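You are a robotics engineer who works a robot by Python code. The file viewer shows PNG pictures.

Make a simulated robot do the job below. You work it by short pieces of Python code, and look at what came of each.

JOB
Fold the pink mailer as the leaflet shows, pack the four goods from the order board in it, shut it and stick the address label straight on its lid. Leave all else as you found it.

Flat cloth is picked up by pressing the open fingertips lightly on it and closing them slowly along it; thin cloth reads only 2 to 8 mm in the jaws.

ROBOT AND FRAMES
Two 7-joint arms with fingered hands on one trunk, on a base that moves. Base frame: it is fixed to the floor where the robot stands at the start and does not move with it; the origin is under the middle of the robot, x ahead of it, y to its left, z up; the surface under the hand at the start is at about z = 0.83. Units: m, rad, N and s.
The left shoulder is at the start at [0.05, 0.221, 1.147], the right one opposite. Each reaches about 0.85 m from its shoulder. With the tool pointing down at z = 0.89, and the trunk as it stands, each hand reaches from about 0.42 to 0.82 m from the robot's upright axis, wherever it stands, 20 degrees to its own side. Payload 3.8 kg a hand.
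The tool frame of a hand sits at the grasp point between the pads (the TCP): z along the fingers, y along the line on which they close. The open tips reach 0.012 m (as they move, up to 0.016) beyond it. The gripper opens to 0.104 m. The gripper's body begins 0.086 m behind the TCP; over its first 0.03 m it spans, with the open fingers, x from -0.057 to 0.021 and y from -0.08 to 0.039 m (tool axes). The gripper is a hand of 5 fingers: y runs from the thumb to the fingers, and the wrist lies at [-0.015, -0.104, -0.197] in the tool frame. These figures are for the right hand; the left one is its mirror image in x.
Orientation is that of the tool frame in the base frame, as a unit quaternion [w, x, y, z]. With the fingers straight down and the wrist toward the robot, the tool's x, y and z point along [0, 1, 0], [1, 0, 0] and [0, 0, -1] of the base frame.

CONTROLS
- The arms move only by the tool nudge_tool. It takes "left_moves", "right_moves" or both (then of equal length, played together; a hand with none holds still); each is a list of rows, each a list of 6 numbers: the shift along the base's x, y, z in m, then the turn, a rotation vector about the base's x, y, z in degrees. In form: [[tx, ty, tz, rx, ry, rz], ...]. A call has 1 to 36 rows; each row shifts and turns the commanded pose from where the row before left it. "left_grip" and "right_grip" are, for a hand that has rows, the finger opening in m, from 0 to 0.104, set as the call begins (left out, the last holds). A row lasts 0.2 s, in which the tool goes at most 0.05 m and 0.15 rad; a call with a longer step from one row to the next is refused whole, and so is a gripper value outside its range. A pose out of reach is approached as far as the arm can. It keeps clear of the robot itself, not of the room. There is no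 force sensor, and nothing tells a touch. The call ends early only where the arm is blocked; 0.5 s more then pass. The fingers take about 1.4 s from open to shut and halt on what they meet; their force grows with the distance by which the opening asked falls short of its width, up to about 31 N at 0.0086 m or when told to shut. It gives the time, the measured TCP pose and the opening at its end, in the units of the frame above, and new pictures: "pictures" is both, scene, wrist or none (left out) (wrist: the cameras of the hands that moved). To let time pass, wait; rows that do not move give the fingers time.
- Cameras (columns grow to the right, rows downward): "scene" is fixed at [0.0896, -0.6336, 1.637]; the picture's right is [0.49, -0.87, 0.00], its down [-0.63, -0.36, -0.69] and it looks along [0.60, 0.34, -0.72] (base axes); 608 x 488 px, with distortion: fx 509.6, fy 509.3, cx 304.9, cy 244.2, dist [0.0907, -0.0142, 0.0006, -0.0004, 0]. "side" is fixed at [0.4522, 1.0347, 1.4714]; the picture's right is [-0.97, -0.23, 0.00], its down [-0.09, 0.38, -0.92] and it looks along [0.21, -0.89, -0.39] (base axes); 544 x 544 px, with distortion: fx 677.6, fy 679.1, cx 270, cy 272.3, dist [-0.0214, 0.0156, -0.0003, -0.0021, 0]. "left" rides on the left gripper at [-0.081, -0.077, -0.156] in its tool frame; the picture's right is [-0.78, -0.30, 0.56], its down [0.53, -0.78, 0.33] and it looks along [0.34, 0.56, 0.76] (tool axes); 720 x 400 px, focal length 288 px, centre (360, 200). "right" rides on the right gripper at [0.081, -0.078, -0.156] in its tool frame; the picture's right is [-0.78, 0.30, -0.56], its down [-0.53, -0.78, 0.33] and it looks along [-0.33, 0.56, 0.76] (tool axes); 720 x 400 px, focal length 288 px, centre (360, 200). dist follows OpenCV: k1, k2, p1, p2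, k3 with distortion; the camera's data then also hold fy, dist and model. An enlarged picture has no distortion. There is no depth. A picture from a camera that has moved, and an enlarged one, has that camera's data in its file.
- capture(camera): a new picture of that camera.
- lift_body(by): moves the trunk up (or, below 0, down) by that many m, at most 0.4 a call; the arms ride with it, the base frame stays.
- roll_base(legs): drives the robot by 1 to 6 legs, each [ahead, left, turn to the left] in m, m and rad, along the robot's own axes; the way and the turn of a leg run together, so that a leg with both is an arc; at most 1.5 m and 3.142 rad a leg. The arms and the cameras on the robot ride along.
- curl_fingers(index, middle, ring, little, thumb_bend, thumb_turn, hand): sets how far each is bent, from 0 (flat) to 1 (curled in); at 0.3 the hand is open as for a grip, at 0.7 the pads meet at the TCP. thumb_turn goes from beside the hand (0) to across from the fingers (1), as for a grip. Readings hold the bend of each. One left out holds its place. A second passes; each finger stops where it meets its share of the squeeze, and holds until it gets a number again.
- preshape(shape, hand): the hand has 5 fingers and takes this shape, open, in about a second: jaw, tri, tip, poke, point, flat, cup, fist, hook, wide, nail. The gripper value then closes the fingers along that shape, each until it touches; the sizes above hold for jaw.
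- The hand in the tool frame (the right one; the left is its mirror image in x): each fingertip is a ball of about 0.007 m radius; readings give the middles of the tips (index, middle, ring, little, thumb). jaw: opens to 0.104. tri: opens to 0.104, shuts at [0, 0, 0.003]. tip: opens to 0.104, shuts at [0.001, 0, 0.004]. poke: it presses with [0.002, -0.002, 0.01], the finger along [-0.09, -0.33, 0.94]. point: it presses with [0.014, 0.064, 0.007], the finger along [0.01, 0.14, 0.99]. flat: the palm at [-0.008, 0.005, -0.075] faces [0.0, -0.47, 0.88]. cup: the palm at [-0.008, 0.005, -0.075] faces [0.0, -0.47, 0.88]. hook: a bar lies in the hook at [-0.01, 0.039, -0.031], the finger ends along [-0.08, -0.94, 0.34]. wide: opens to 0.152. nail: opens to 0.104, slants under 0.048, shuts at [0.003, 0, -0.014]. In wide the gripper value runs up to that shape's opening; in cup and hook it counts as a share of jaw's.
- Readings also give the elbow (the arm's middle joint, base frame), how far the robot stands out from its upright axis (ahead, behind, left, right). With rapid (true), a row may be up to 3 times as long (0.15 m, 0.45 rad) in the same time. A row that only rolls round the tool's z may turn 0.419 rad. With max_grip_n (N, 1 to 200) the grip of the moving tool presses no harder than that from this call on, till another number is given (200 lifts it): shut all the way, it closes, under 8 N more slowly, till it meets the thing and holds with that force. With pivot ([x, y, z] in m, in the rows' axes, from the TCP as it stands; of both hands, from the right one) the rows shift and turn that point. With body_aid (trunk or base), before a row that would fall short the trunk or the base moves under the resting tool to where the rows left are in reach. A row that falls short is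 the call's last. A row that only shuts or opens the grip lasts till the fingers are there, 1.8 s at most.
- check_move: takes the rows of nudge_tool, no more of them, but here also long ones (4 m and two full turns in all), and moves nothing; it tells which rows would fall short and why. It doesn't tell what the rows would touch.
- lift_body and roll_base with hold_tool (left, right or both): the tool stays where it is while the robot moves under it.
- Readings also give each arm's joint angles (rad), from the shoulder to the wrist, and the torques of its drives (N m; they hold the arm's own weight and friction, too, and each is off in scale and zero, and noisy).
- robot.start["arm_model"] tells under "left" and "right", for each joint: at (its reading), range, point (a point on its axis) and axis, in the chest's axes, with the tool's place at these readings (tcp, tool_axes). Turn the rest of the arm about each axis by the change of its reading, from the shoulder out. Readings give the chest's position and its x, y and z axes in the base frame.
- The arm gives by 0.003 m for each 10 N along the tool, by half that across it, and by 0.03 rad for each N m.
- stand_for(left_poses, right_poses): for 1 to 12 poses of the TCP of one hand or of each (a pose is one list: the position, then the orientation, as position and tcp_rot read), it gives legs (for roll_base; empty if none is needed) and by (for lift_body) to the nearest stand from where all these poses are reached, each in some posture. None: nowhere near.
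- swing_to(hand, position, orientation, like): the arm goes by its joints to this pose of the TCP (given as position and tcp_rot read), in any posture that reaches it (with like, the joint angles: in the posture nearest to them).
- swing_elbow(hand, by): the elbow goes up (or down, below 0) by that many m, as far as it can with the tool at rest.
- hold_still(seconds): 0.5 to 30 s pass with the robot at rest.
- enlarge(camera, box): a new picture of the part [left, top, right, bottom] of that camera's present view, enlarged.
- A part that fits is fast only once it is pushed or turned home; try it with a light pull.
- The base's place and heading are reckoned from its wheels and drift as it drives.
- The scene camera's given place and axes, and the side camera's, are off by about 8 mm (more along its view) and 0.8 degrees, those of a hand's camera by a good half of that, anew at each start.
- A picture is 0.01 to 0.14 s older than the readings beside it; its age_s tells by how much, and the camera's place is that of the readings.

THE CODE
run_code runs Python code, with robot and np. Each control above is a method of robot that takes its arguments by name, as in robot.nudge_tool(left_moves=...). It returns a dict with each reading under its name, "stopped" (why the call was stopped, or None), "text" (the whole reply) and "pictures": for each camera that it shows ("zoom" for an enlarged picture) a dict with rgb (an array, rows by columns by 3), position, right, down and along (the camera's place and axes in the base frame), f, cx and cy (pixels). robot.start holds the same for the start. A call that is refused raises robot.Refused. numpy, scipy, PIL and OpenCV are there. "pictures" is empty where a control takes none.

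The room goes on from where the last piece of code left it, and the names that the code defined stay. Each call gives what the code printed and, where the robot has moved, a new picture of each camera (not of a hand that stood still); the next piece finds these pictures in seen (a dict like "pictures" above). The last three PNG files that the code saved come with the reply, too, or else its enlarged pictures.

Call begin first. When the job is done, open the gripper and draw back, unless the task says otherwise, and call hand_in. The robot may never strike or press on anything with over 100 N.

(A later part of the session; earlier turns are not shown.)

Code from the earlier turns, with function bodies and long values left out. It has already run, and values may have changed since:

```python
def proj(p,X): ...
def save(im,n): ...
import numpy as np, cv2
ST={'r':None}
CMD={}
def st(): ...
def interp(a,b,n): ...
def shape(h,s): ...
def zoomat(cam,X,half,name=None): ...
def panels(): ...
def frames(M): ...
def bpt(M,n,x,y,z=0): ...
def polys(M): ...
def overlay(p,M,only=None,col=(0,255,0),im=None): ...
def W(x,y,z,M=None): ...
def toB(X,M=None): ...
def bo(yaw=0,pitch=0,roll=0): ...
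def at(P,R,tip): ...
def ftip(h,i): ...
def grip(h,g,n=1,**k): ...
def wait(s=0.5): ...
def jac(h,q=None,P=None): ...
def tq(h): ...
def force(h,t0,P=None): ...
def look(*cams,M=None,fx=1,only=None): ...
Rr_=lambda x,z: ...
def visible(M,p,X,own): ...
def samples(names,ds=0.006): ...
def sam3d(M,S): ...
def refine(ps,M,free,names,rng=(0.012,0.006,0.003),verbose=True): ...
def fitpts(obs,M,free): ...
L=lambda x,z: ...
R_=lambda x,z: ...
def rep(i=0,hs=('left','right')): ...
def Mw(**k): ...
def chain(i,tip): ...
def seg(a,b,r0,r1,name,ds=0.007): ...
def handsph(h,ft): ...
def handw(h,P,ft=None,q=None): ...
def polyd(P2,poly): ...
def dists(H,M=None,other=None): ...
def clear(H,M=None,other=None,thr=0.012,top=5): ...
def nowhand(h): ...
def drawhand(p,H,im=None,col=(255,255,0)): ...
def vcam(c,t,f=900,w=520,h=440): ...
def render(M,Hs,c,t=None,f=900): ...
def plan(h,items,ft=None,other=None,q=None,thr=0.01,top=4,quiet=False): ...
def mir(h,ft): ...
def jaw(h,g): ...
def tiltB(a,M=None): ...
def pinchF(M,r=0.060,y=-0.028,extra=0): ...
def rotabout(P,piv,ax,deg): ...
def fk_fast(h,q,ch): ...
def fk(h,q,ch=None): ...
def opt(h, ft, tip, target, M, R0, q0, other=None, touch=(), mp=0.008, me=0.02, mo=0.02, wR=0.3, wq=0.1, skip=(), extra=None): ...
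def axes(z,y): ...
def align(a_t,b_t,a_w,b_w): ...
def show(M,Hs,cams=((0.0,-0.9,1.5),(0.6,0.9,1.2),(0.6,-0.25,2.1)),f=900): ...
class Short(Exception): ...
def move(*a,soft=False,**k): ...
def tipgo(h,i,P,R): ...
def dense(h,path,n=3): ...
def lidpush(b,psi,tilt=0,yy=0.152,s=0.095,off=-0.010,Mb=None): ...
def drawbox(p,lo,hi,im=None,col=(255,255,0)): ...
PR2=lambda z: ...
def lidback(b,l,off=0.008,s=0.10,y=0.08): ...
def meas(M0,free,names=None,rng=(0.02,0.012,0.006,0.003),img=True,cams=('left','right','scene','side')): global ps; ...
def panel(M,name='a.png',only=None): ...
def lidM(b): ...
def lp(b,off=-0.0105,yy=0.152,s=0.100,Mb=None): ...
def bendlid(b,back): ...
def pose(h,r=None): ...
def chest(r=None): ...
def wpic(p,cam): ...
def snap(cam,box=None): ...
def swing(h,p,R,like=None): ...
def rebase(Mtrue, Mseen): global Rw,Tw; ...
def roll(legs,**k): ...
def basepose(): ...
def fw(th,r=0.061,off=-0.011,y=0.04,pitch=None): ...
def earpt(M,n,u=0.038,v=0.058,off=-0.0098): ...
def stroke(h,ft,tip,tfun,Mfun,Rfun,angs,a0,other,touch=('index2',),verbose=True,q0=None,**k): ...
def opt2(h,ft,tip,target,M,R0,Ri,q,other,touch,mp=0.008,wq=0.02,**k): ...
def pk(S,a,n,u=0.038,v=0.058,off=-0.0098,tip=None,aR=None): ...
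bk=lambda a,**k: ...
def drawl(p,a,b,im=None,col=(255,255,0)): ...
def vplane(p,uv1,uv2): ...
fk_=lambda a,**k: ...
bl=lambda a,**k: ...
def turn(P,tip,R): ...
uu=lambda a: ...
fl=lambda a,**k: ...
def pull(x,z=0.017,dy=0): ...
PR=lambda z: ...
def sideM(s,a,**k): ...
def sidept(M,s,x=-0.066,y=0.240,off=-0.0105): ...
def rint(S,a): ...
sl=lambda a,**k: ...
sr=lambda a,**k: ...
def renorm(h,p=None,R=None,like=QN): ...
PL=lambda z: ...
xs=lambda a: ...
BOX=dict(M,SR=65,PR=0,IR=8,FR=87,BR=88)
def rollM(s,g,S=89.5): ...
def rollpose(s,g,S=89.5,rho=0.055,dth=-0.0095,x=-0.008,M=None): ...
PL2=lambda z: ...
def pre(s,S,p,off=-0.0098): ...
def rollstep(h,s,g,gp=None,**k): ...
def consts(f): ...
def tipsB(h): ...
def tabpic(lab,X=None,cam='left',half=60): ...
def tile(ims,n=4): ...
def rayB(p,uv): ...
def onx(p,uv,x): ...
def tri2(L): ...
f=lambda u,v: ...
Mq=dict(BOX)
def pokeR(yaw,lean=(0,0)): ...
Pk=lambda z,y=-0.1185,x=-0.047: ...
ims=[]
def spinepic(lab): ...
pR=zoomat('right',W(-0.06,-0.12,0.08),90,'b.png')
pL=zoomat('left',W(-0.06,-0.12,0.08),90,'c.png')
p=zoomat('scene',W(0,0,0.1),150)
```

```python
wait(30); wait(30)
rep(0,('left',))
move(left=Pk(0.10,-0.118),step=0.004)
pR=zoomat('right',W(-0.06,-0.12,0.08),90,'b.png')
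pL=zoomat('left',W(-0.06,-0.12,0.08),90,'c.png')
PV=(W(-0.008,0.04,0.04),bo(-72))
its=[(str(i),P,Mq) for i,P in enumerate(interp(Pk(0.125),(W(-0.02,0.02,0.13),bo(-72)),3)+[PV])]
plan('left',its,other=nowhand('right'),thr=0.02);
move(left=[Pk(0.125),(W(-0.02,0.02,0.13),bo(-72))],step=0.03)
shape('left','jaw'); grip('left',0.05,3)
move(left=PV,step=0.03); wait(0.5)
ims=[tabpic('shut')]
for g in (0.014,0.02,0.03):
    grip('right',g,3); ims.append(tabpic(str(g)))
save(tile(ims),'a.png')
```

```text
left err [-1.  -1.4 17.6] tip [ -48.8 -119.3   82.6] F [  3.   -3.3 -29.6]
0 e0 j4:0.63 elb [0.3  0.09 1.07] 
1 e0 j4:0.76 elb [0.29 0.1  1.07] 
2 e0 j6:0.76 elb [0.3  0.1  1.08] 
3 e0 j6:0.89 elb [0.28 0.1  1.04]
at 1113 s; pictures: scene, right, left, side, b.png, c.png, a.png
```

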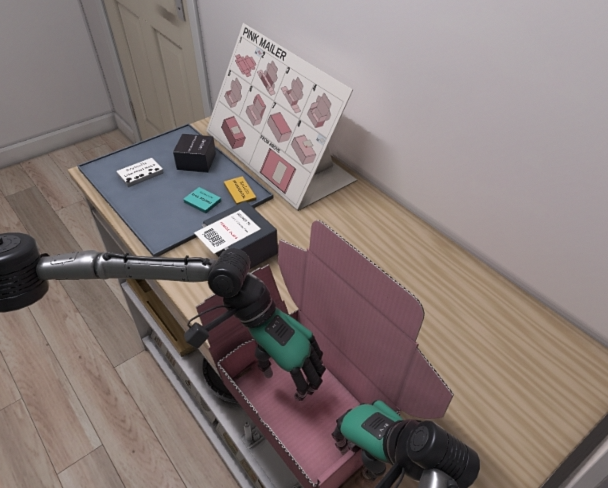

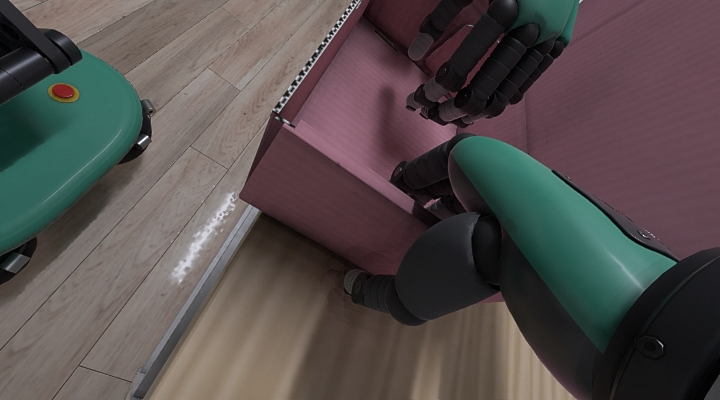

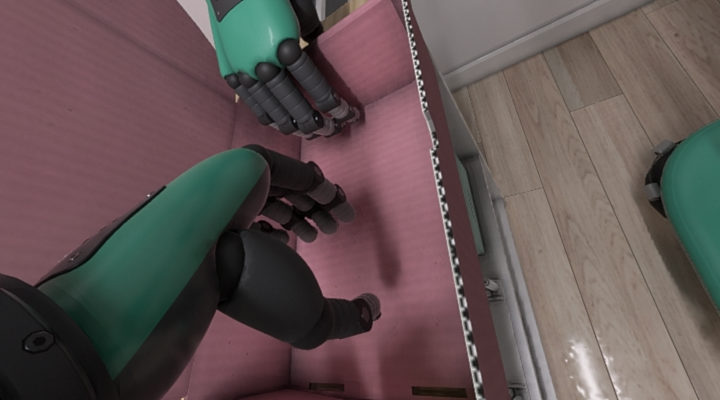

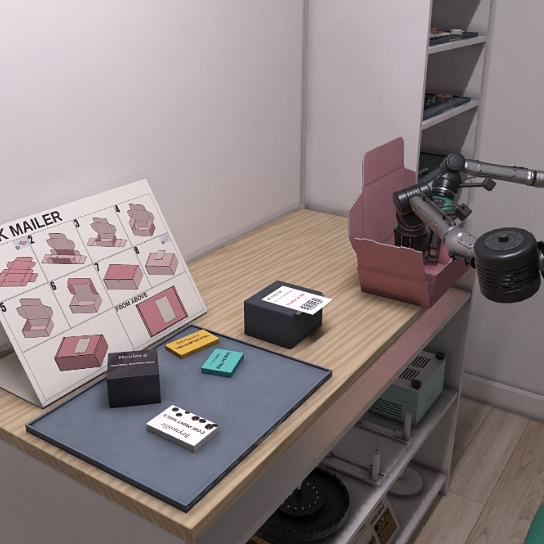

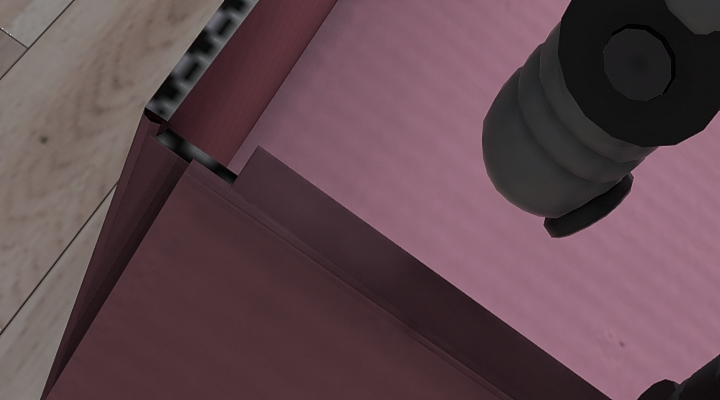

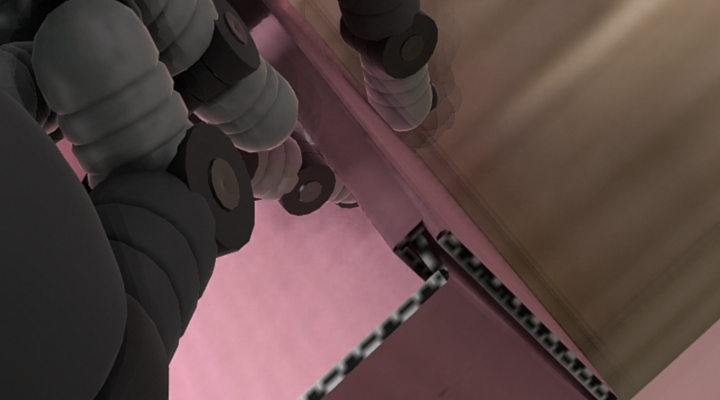

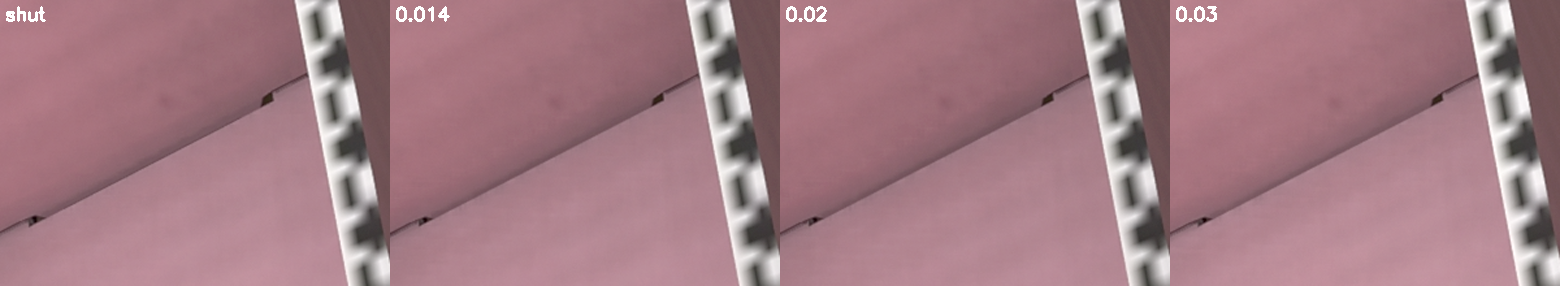

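```python
grip('right',0.05,3)
move(right=(W(0.0,-0.1215,0.125),CMD['right'][1]),step=0.02)
wait(0.5)
p1=zoomat('left',W(0,-0.115,0.02),130,'b.png')
BOX.update(SR=90,PR=92,IR=90,FR=90,BR=90,F=87,B=85)
M=meas(BOX,['x','y','yaw','F','B','L','SL','IL','SR','FL','BL'])
```

```text
{'x': 0.5607, 'y': -0.2568, 'yaw': -0.2, 'F': 85.4, 'B': 84.9, 'L': 0.7, 'SL': 62.8, 'IL': 9.5, 'SR': 94.3, 'FL': 65.7, 'BL': 49.4} n 613 med 1.03
at 1117 s; pictures: scene, right, side, b.png, a.png
```

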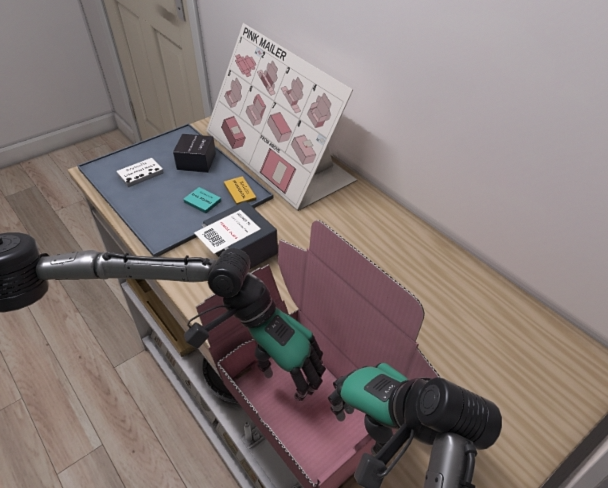

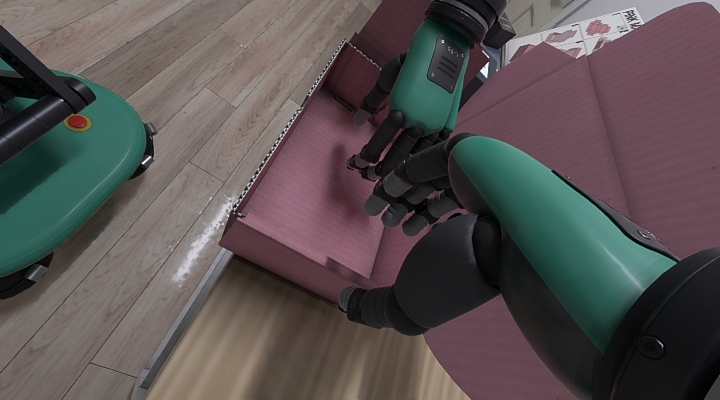

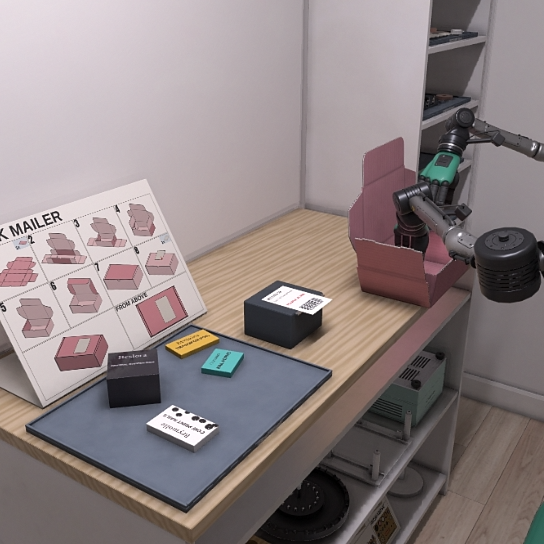

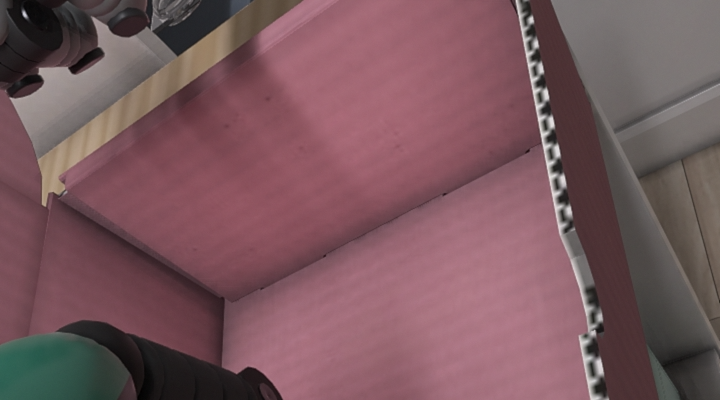

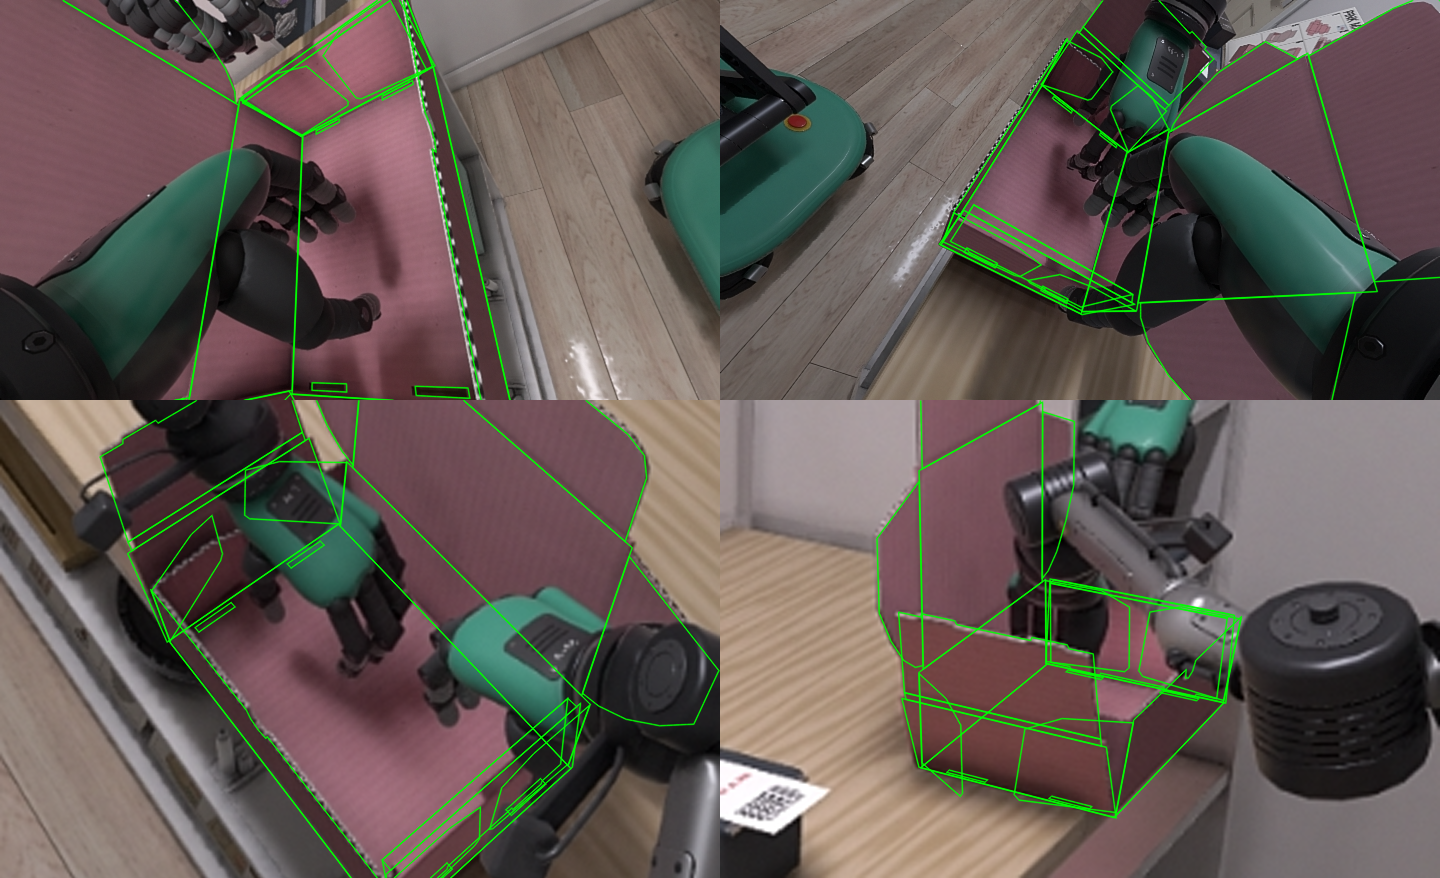

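```python
BOX.update(x=M['x'],y=M['y'],yaw=M['yaw'],F=85.5,B=85,L=0.7,SL=63,IL=9.5,PL=0,SR=89,PR=91,IR=92,FL=84,BL=85)
PR2=lambda z:(W(-0.008,-0.04,z),bo(72))
oR=plan('right',[('hi',PR2(0.13),BOX),('lo',PR2(0.011),BOX)],thr=0.02,top=6); HRh=oR[1][1]
JL=jaw('left',0.064)
P0=pre('L',63,8,-0.035); print(type(P0),toB(P0[0]),P0[1].round(2))
up=(W(-0.03,0.05,0.25),bo(-72))
its=[('up%d'%i,P,BOX) for i,P in enumerate(interp(CMD['left'],(W(-0.03,0.04,0.22),bo(-72)),3))]
Pa=(P0[0]+[-0.01,0.01,0.07],P0[1])
its+=[('ov%d'%i,P,BOX) for i,P in enumerate(interp((W(-0.03,0.04,0.22),bo(-72)),Pa,4))]
its+=[('p0',P0,BOX),('p1',pre('L',63,8),BOX),('p2',pre('L',78,10),Mw(SL=78,PL=5,IL=5)),('p3',pre('L',88,16),Mw(SL=88,PL=8,IL=8))]
o=plan('left',its,ft=JL,thr=0.025,top=6)
q=o[-1][0]
for g in (-60,-45,-30,-15,0,15,30,45,58,70,80,90):
    P,gp,Mg=rollpose('L',g); q=plan('left',[('g%d %.3f'%(g,gp),P,Mg)],ft=jaw('left',min(gp,0.064)),other=HRh,q=q,thr=0.02,top=6)[0][0]
```

```text
hi e0 j6:0.65 elb [ 0.29 -0.6   1.05] 
lo e0 j6:0.84 elb [ 0.27 -0.6   1.01] base/index2:0 base/middle2:1 base/thumb2:1 table/index2:3 table/middle2:3 base/ring2:3
<class 'tuple'> [-0.008   0.2396  0.0878] [[ 1.   -0.   -0.  ]
 [-0.   -0.54 -0.84]
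 [ 0.    0.84 -0.54]]
up0 e0 j6:0.86 elb [0.29 0.11 1.08] 
up1 e0 j6:0.77 elb [0.3  0.11 1.11] 
up2 e0 j6:0.67 elb [0.3  0.11 1.13] 
ov0 e0 j6:0.79 elb [0.26 0.16 1.09] 
ov1 e0 j5:0.68 elb [0.23 0.18 1.06] IL/thumb2:10
ov2 e0 j5:0.44 elb [0.22 0.18 1.03] 
ov3 e0 j5:0.30 elb [0.24 0.15 1.02] 
p0 e0 j6:0.22 elb [0.26 0.12 1.01] label/wrist:24
p1 e0 j6:0.32 elb [0.25 0.12 1.  ] IL/middle2:2 IL/index2:2 IL/ring2:3 IL/little2:14 label/j6:20
p2 e0 j5:0.34 elb [0.24 0.13 0.99] IL/middle2:0 IL/index2:1 IL/ring2:3 IL/little2:17 label/j6:22
p3 e0 j5:0.35 elb [0.24 0.12 0.99] IL/middle2:0 IL/index2:1 IL/ring2:4 IL/little2:20 label/j6:24
g-60 0.064 e0 j5:0.47 elb [0.24 0.13 1.  ] IL/middle2:0 IL/index2:1 IL/ring2:4
g-45 0.064 e0 j5:0.50 elb [0.24 0.13 1.  ] IL/middle2:0 IL/index2:1 IL/ring2:4 SL/thumb2:12 PL/thumb2:12 FL/thumb2:16
g-30 0.064 e0 j5:0.53 elb [0.25 0.13 1.  ] IL/middle2:0 IL/index2:1 SL/thumb2:2 IL/ring2:4 FL/thumb2:5 PL/thumb2:7
g-15 0.064 e0 j5:0.64 elb [0.25 0.13 1.01] SL/thumb2:-0 IL/middle2:0 IL/index2:1 FL/thumb2:2 IL/ring2:4 PL/thumb2:9
g0 0.063 e0 j6:0.74 elb [0.26 0.13 1.02] SL/thumb2:0 IL/middle2:0 IL/index2:1 FL/thumb2:2 IL/ring2:4 BL/thumb2:11
g15 0.061 e0 j6:0.74 elb [0.26 0.13 1.03] SL/thumb2:-0 IL/middle2:-0 IL/index2:0 FL/thumb2:2 IL/ring2:4 BL/thumb2:10
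g30 0.056 e0 j6:0.75 elb [0.27 0.13 1.03] SL/thumb2:-0 IL/middle2:-0 IL/index2:0 FL/thumb2:2 IL/ring2:3 BL/thumb2:10
g45 0.048 e0 j6:0.74 elb [0.27 0.12 1.04] SL/thumb2:-1 IL/middle2:-0 IL/index2:0 FL/thumb2:2 IL/ring2:3 BL/thumb2:9
g58 0.039 e0 j6:0.73 elb [0.27 0.12 1.04] SL/thumb2:-1 IL/middle2:-0 IL/index2:0 FL/thumb2:2 IL/ring2:2 BL/thumb2:9
g70 0.030 e0 j6:0.72 elb [0.28 0.12 1.04] SL/thumb2:-1 IL/middle2:-0 IL/index2:-0 FL/thumb2:1 IL/ring2:2 IL/little2:7
g80 0.021 e0 j6:0.71 elb [0.28 0.12 1.05] SL/thumb2:-1 IL/middle2:-0 IL/index2:-0 FL/thumb2:1 IL/ring2:1 IL/little2:4
g90 0.011 e0 j6:0.70 elb [0.28 0.12 1.05] SL/thumb2:-1 IL/middle2:-0 IL/index2:-0 IL/ring2:1 FL/thumb2:1 IL/little2:2
at 1117 s; pictures: none, as the robot has not moved
```

```python
move(left=(W(-0.03,0.04,0.24),bo(-72)),step=0.04,lg=0.064)
Pa=(P0[0]+[-0.01,0.015,0.09],P0[1])
move(left=Pa,right=PR2(0.13),step=0.035,rg=0.05)
move(left=P0,right=PR2(0.02),step=0.025)
move(right=PR2(-0.003),step=0.006)
st()
M=meas(BOX,['x','y','yaw','F','B','SL','IL'],names=None)
```

```text
left p [ 0.5524 -0.0196  0.9209] err [-1.1 -2.4  0.1] [-0.  -0.1  0.1] gap 0.0623 q [1.093, 0.607, -0.653, 0.569, 2.482, -1.794, -1.728] elb [0.26 0.12 1.01]
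right p [ 0.5537 -0.2975  0.8452] err [ 1.1 -0.7 15.2] [ 0.  -0.5 -0.1] gap 0.0501 q [1.145, 0.503, -1.014, 1.414, 1.374, -1.157, -0.581] elb [ 0.28 -0.6   1.01]
t 1123.4 chest [ 0.001 -0.259  1.147] base [-0.0968, -0.2378, -0.356]
{'x': 0.5634, 'y': -0.2573, 'yaw': 0.4, 'F': 83.3, 'B': 85.2, 'SL': 64.1, 'IL': 2.7} n 601 med 0.85
at 1123 s; pictures: scene, right, left, side, a.png
```

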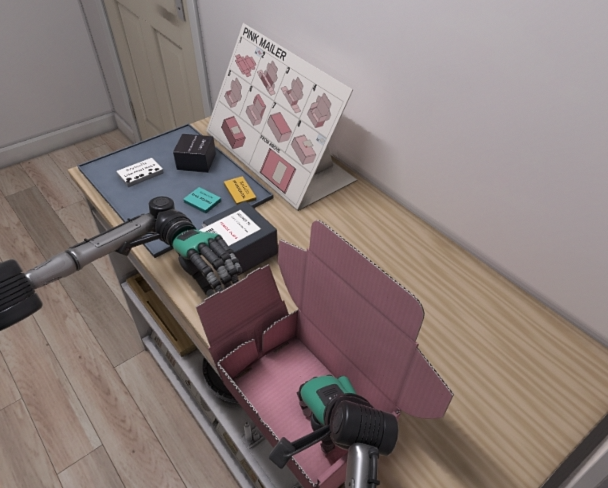

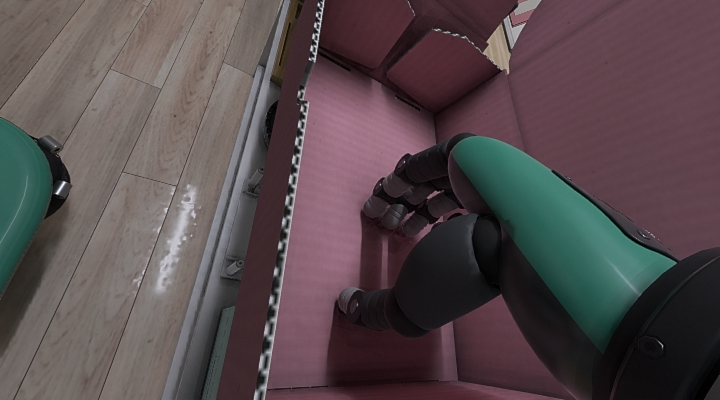

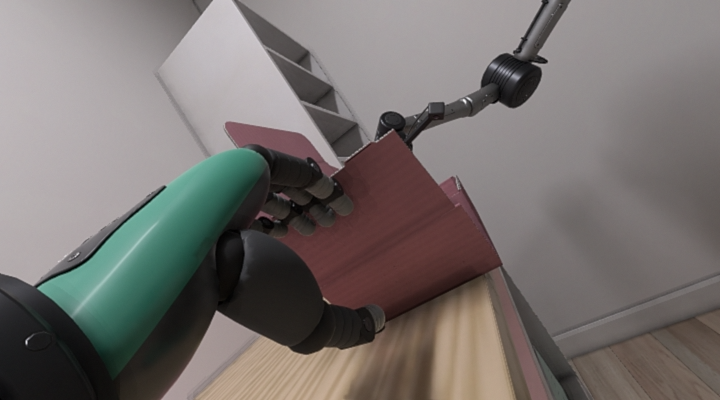

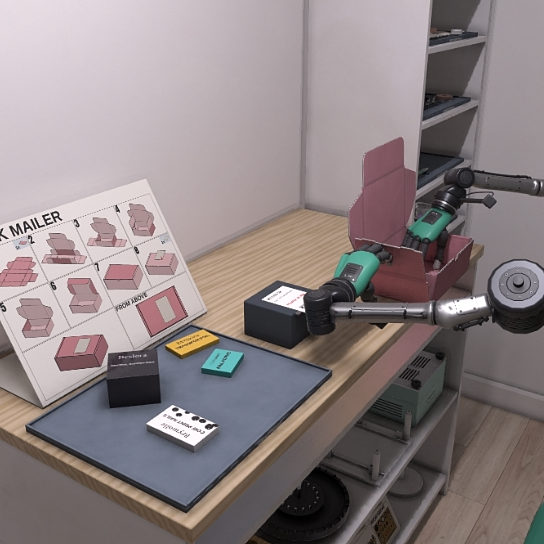

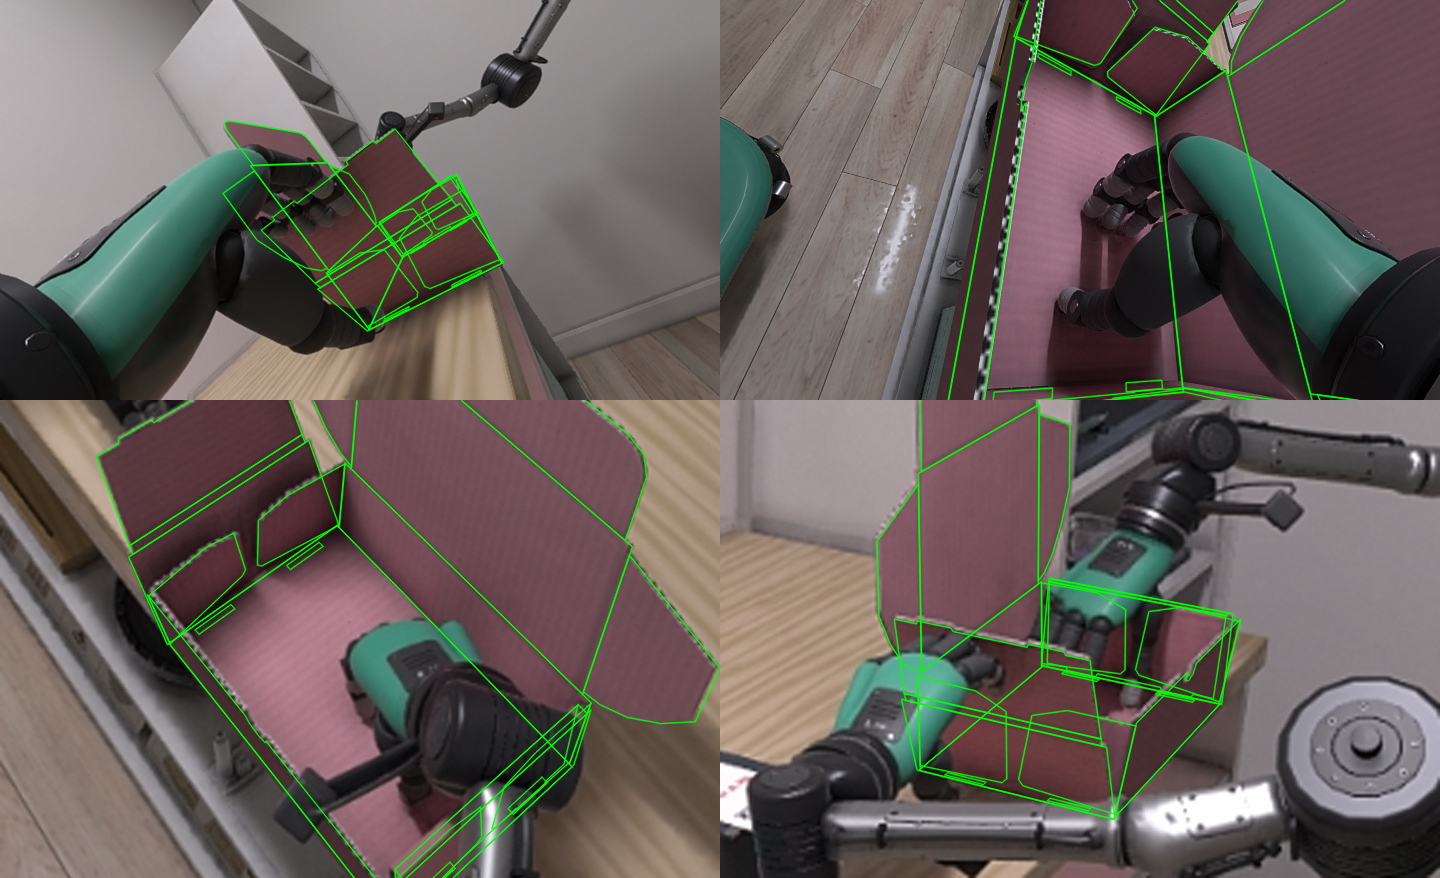

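```python
BOX.update(x=0.5625,y=-0.2572,yaw=0.2,F=84.5,B=85)
move(left=[pre('L',64,4),pre('L',78,8),pre('L',88,16)],step=0.012,ang=0.06)
print(tipsB('left'))
for g in (-60,-45,-30):
    move(left=rollpose('L',g)[0],step=0.01,ang=0.06); print(g,tipsB('left')[0],tipsB('left')[4],((pose('left')[0]-CMD['left'][0])*1000).round(1))
M=meas(rollM('L',-30),['x','y','yaw','SL','IL','PL'])
```

```text
[[-15.0, 121.7, 142.1], [2.7, 122.1, 141.1], [17.9, 125.6, 142.9], [33.3, 134.8, 153.3], [-7.5, 166.2, 75.2]]
-60 [-13.7, 105.0, 138.7] [-7.4, 159.1, 82.0] [0.2 0.  0.1]
-45 [-13.8, 91.5, 130.8] [-7.3, 148.8, 75.8] [ 0.1  1.6 -1. ]
-30 [-12.1, 78.3, 120.9] [-5.5, 137.2, 67.2] [ 2.  -0.1 -1.3]
{'x': 0.5621, 'y': -0.2555, 'yaw': 0.1, 'SL': 88.4, 'IL': 21.1, 'PL': 38.1} n 636 med 0.97
at 1129 s; pictures: scene, left, side, a.png
```

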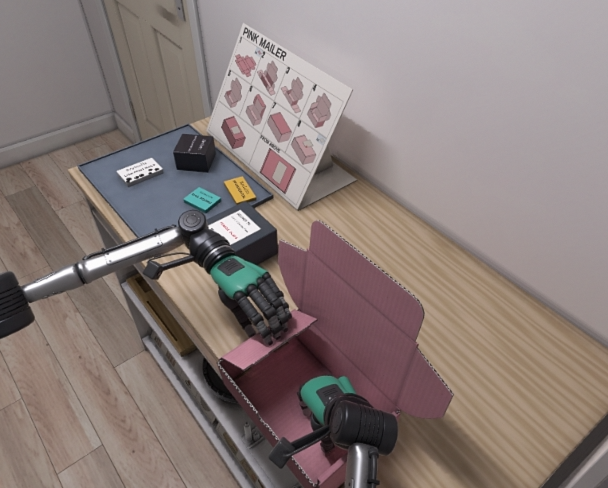

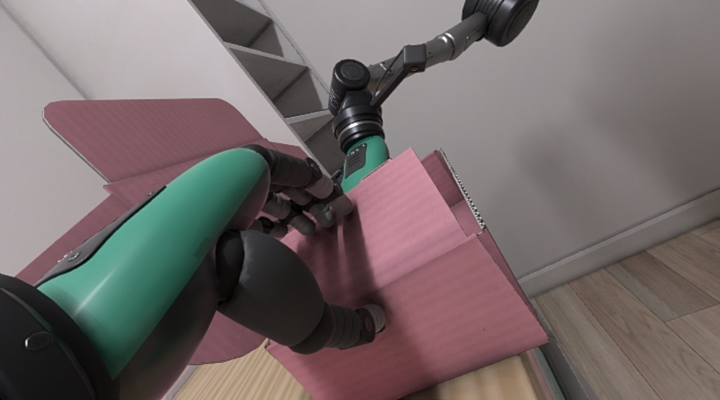

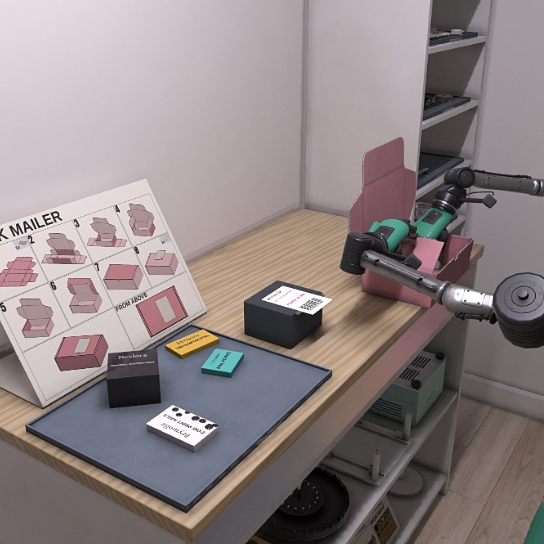

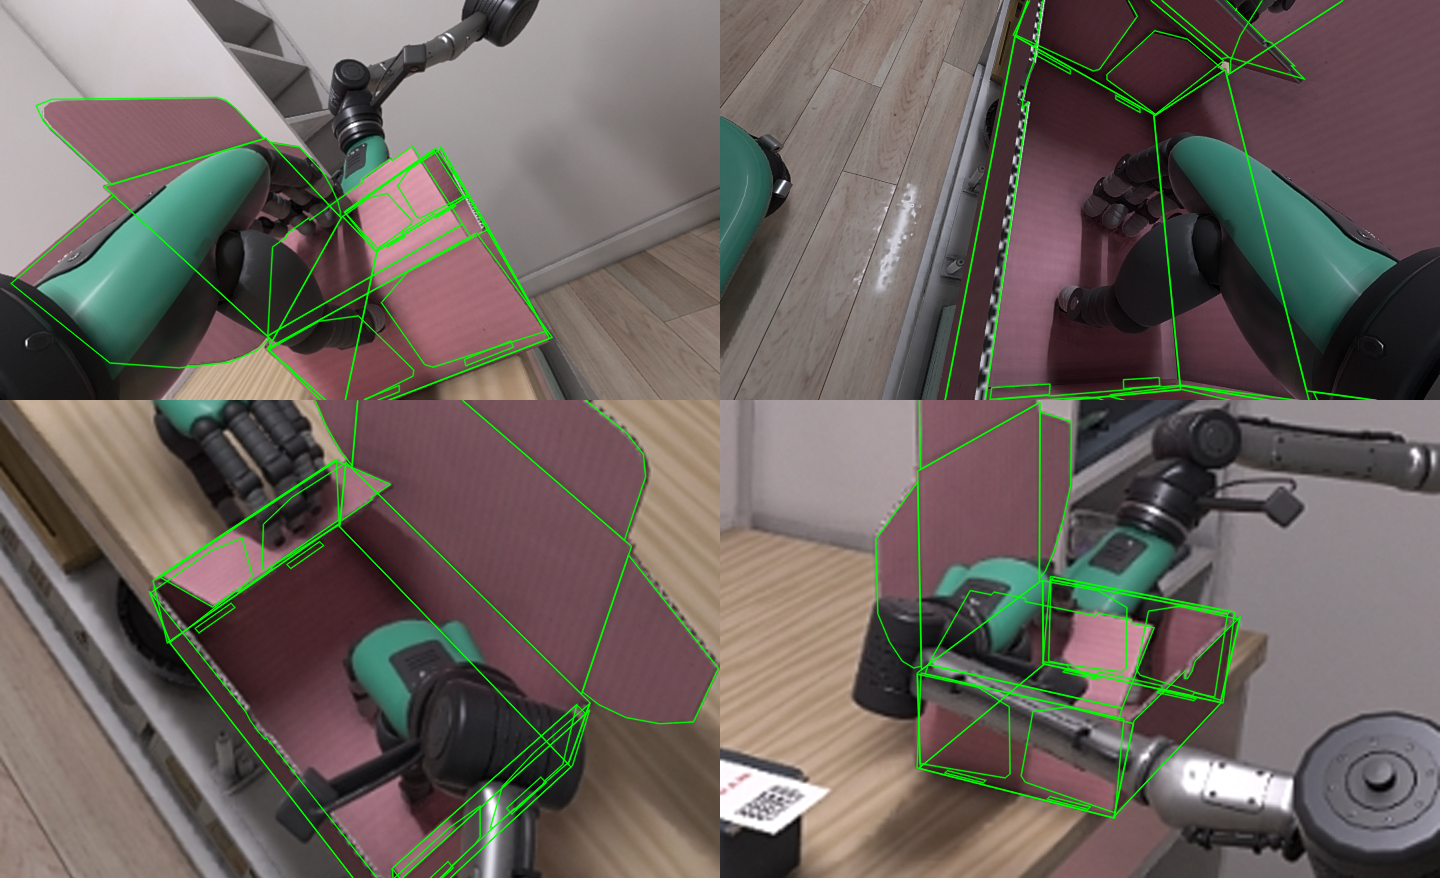

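```python
BOX.update(x=0.5622,y=-0.2563,yaw=0.1)
for g in (-15,0):
    move(left=rollpose('L',g)[0],step=0.01,ang=0.06); print(g,tipsB('left')[0],tipsB('left')[4],((pose('left')[0]-CMD['left'][0])*1000).round(1))
rollstep('left','L',15,0.0605)
rollstep('left','L',30)
rollstep('left','L',45)
M=meas(rollM('L',45),['x','y','yaw','SL','IL','PL'])
```

```text
-15 [-13.5, 68.9, 109.8] [-6.7, 134.6, 64.6] [ 0.7 -0.7  0.3]
0 [-12.2, 65.3, 94.6] [-5.6, 136.8, 59.5] [ 1.8  1.2 -0.1]
15 gap 0.0574 idx [-11.  65.  81.] mid [ 5. 63. 82.] thumb [ -6. 132.  56.] err [2.3 0.2 2.7]
30 gap 0.0543 idx [-13.  67.  64.] mid [ 3. 66. 64.] thumb [ -8. 134.  46.] err [ 0.5 -0.2 -0. ]
45 gap 0.0464 idx [-12.  76.  50.] mid [ 5. 74. 51.] thumb [ -5. 134.  39.] err [1.9 1.4 0.2]
{'x': 0.5613, 'y': -0.256, 'yaw': -0.2, 'SL': 89.0, 'IL': 34.1, 'PL': 95.1} n 640 med 0.95
at 1135 s; pictures: scene, left, side, a.png
```

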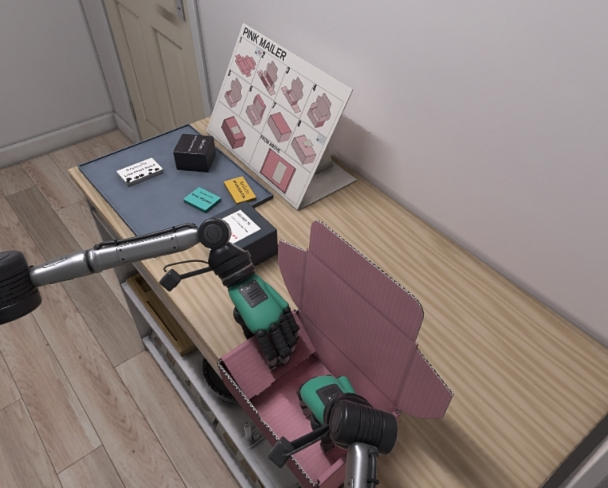

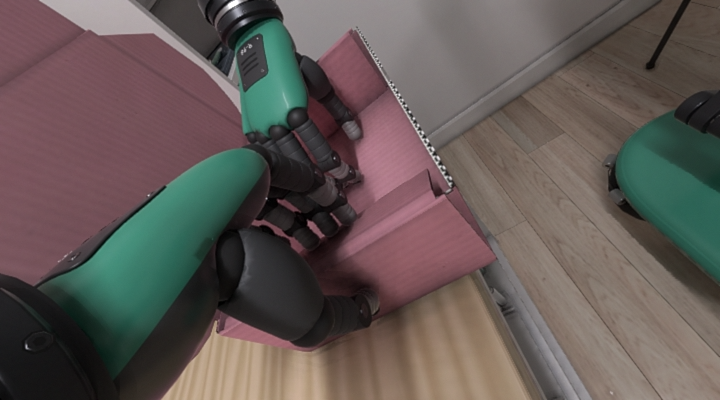

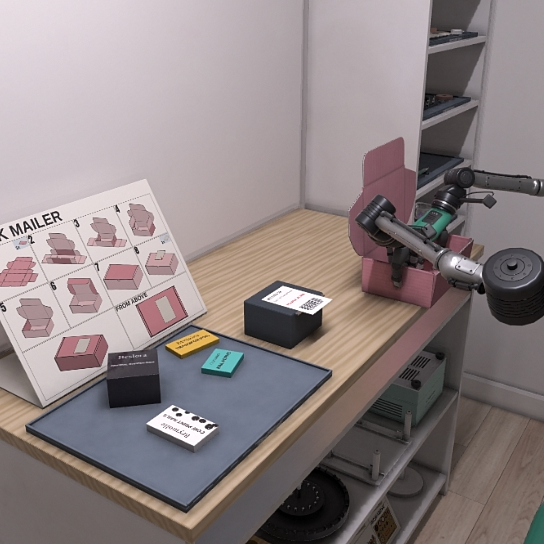

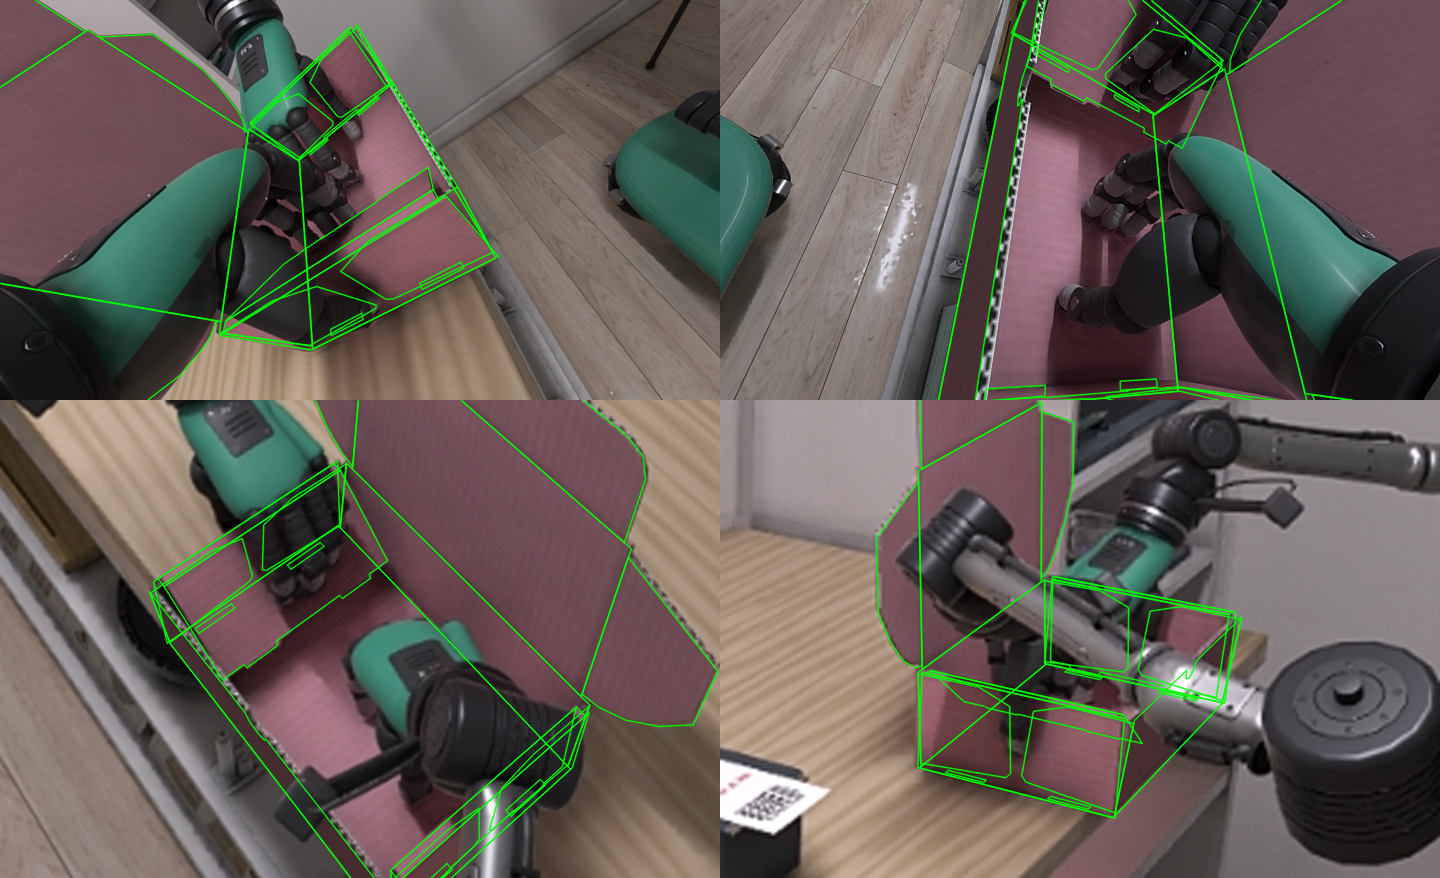

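```python
rollstep('left','L',58)
rollstep('left','L',70,dth=-0.007)
rollstep('left','L',80,dth=-0.007)
p=zoomat('right',W(0,0.112,0.01),130,'b.png')
move(left=(W(0.0,0.1195,0.017),CMD['left'][1]),step=0.005,lg=0.024)
print(tipsB('left'))
def tabpicL(lab,x=-0.042):
    p=zoomat('right',W(x,0.117,0.0),60); uv=proj(p,W(x,0.117,0.0)).astype(int)
    u=int(np.clip(uv[0]-150,0,420)); v=int(np.clip(uv[1]-110,0,180))
    im=cv2.resize(p['rgb'][v:v+220,u:u+300],None,fx=1.3,fy=1.3,interpolation=cv2.INTER_CUBIC)
    im=np.clip((im/255.)**0.6*255*1.05,0,255).astype(np.uint8); cv2.putText(im,lab,(5,20),0,0.6,(255,255,255),2); return im
ims=[]
for g in (0.024,0.018,0.012,0.006):
    grip('left',g,3); T=tipsB('left'); print(g,ST['r']['left_finger_gap'],T[0][1],T[1][1],T[2][1],T[4][1]); ims.append(tabpicL(str(g)))
save(tile(ims),'a.png')
p=zoomat('right',W(0,0.112,0.01),130,'c.png')
```

```text
58 gap 0.0377 idx [-13.  86.  41.] mid [ 5. 85. 41.] thumb [ -6. 134.  37.] err [1.6 2.2 0.9]
70 gap 0.029 idx [-12.  99.  37.] mid [ 5. 98. 37.] thumb [ -6. 131.  36.] err [1.9 4.3 2.7]
80 gap 0.0229 idx [-13. 102.  35.] mid [  5. 100.  36.] thumb [ -6. 134.  36.] err [1.5 2.4 6.1]
[[-7.3, 97.5, 18.7], [8.7, 96.7, 19.1], [26.6, 97.8, 22.5], [42.2, 99.3, 35.0], [-2.4, 133.8, 19.4]]
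0.024 0.0238 95.5 97.7 97.2 136.3
0.018 0.0209 103.3 103.4 103.8 134.3
0.012 0.0134 111.8 111.2 109.8 130.7
0.006 0.0111 111.4 110.2 110.7 129.9
at 1143 s; pictures: scene, left, side, b.png, a.png, c.png
```

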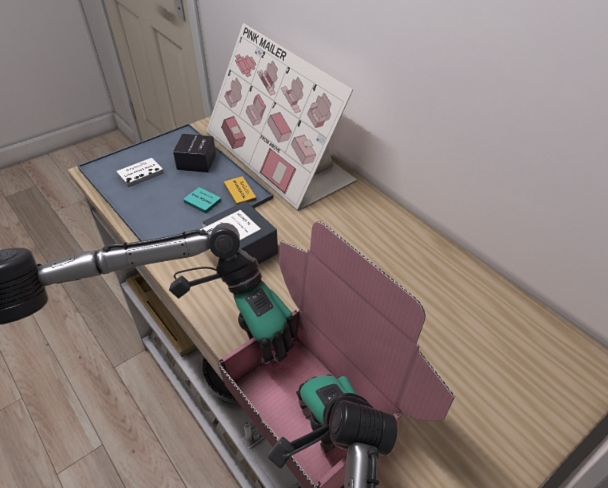

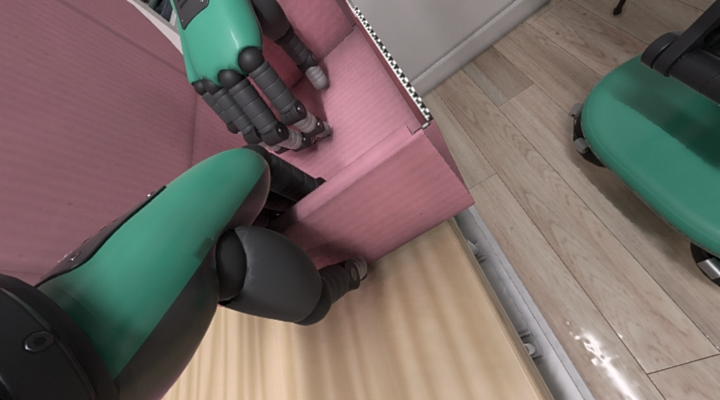

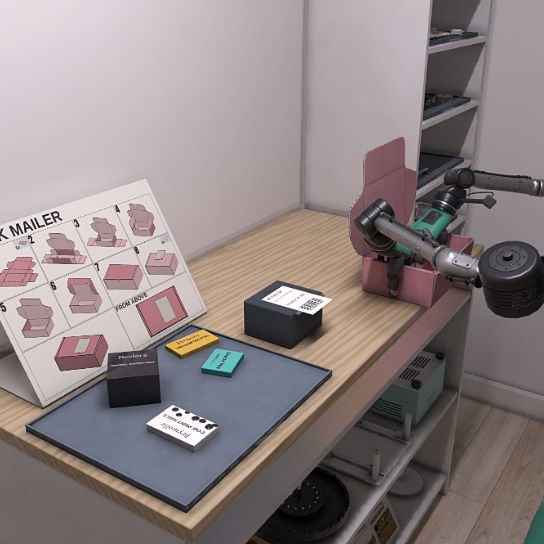

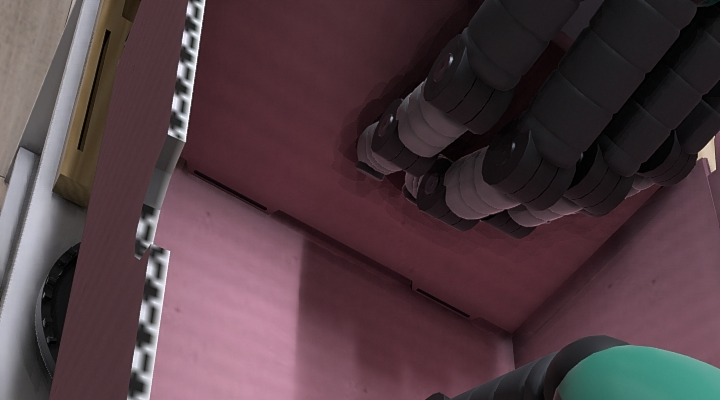

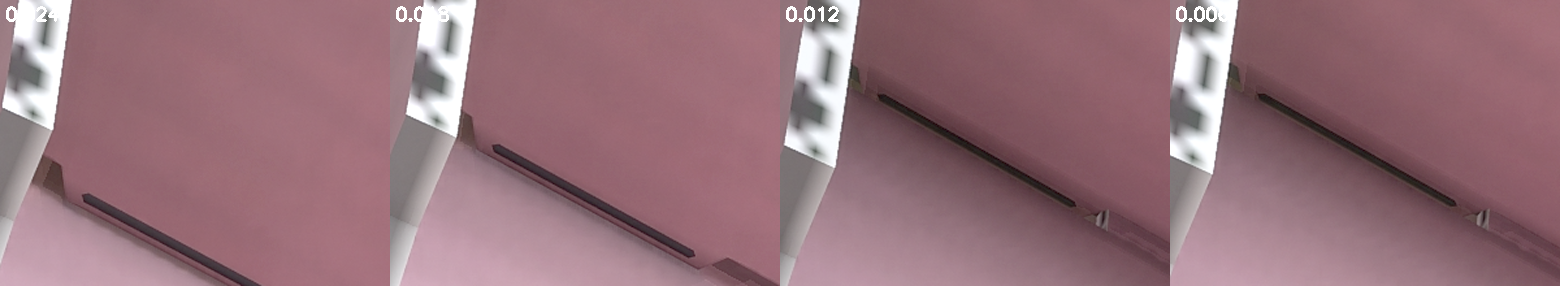

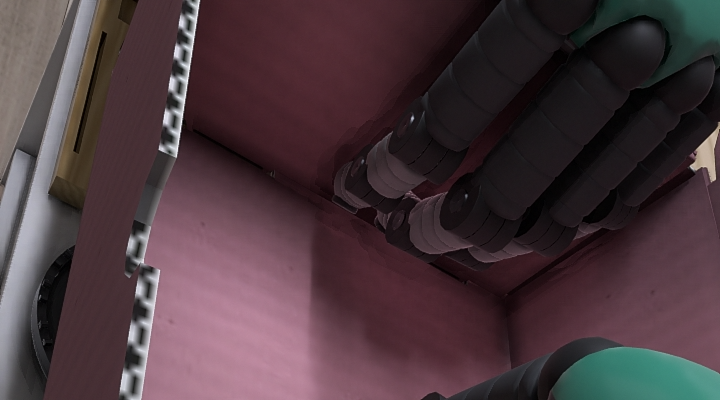

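```python
BOX.update(SL=90,PL=82,IL=100,FL=90,BL=90)
move(right=(W(-0.008,-0.04,0.02),CMD['right'][1]),step=0.008)
move(right=(W(-0.02,-0.02,0.13),CMD['right'][1]),step=0.03)
shape('right','poke')
ftipR=ftip('right',0); print(ftipR)
fdir=np.array([-0.09,-0.33,0.94]); RkR=pokeR(20)
PkR=lambda z,y=0.1185,x=-0.049: at(W(x,y,z),RkR,ftipR)
its=[(str(i),P,BOX) for i,P in enumerate(interp(CMD['right'],PkR(0.125),4)+[PkR(0.10),PkR(0.082)])]
plan('right',its,other=nowhand('left'),thr=0.025,top=9);
```

```text
[0.003  0.0078 0.0051]
0 e0 j6:0.79 elb [ 0.29 -0.6   1.04] 
1 e0 j4:0.70 elb [ 0.28 -0.59  1.02] 
2 e0 j4:0.62 elb [ 0.28 -0.56  1.  ] other/index2:24
3 e0 j4:0.61 elb [ 0.28 -0.52  0.98] 
4 e0 j4:0.62 elb [ 0.28 -0.53  0.97] PL/index2:9 IL/index2:11 SL/index2:13 FL/index2:15 other/middle0:21
5 e0 j4:0.63 elb [ 0.27 -0.53  0.97] PL/index2:-8 IL/index2:-5 FL/index2:-1 SL/index2:-1 other/middle0:10 PL/thumb2:12 IL/thumb2:13 F/thumb2:14 other/ring1:15
at 1147 s; pictures: scene, right, left, side
```

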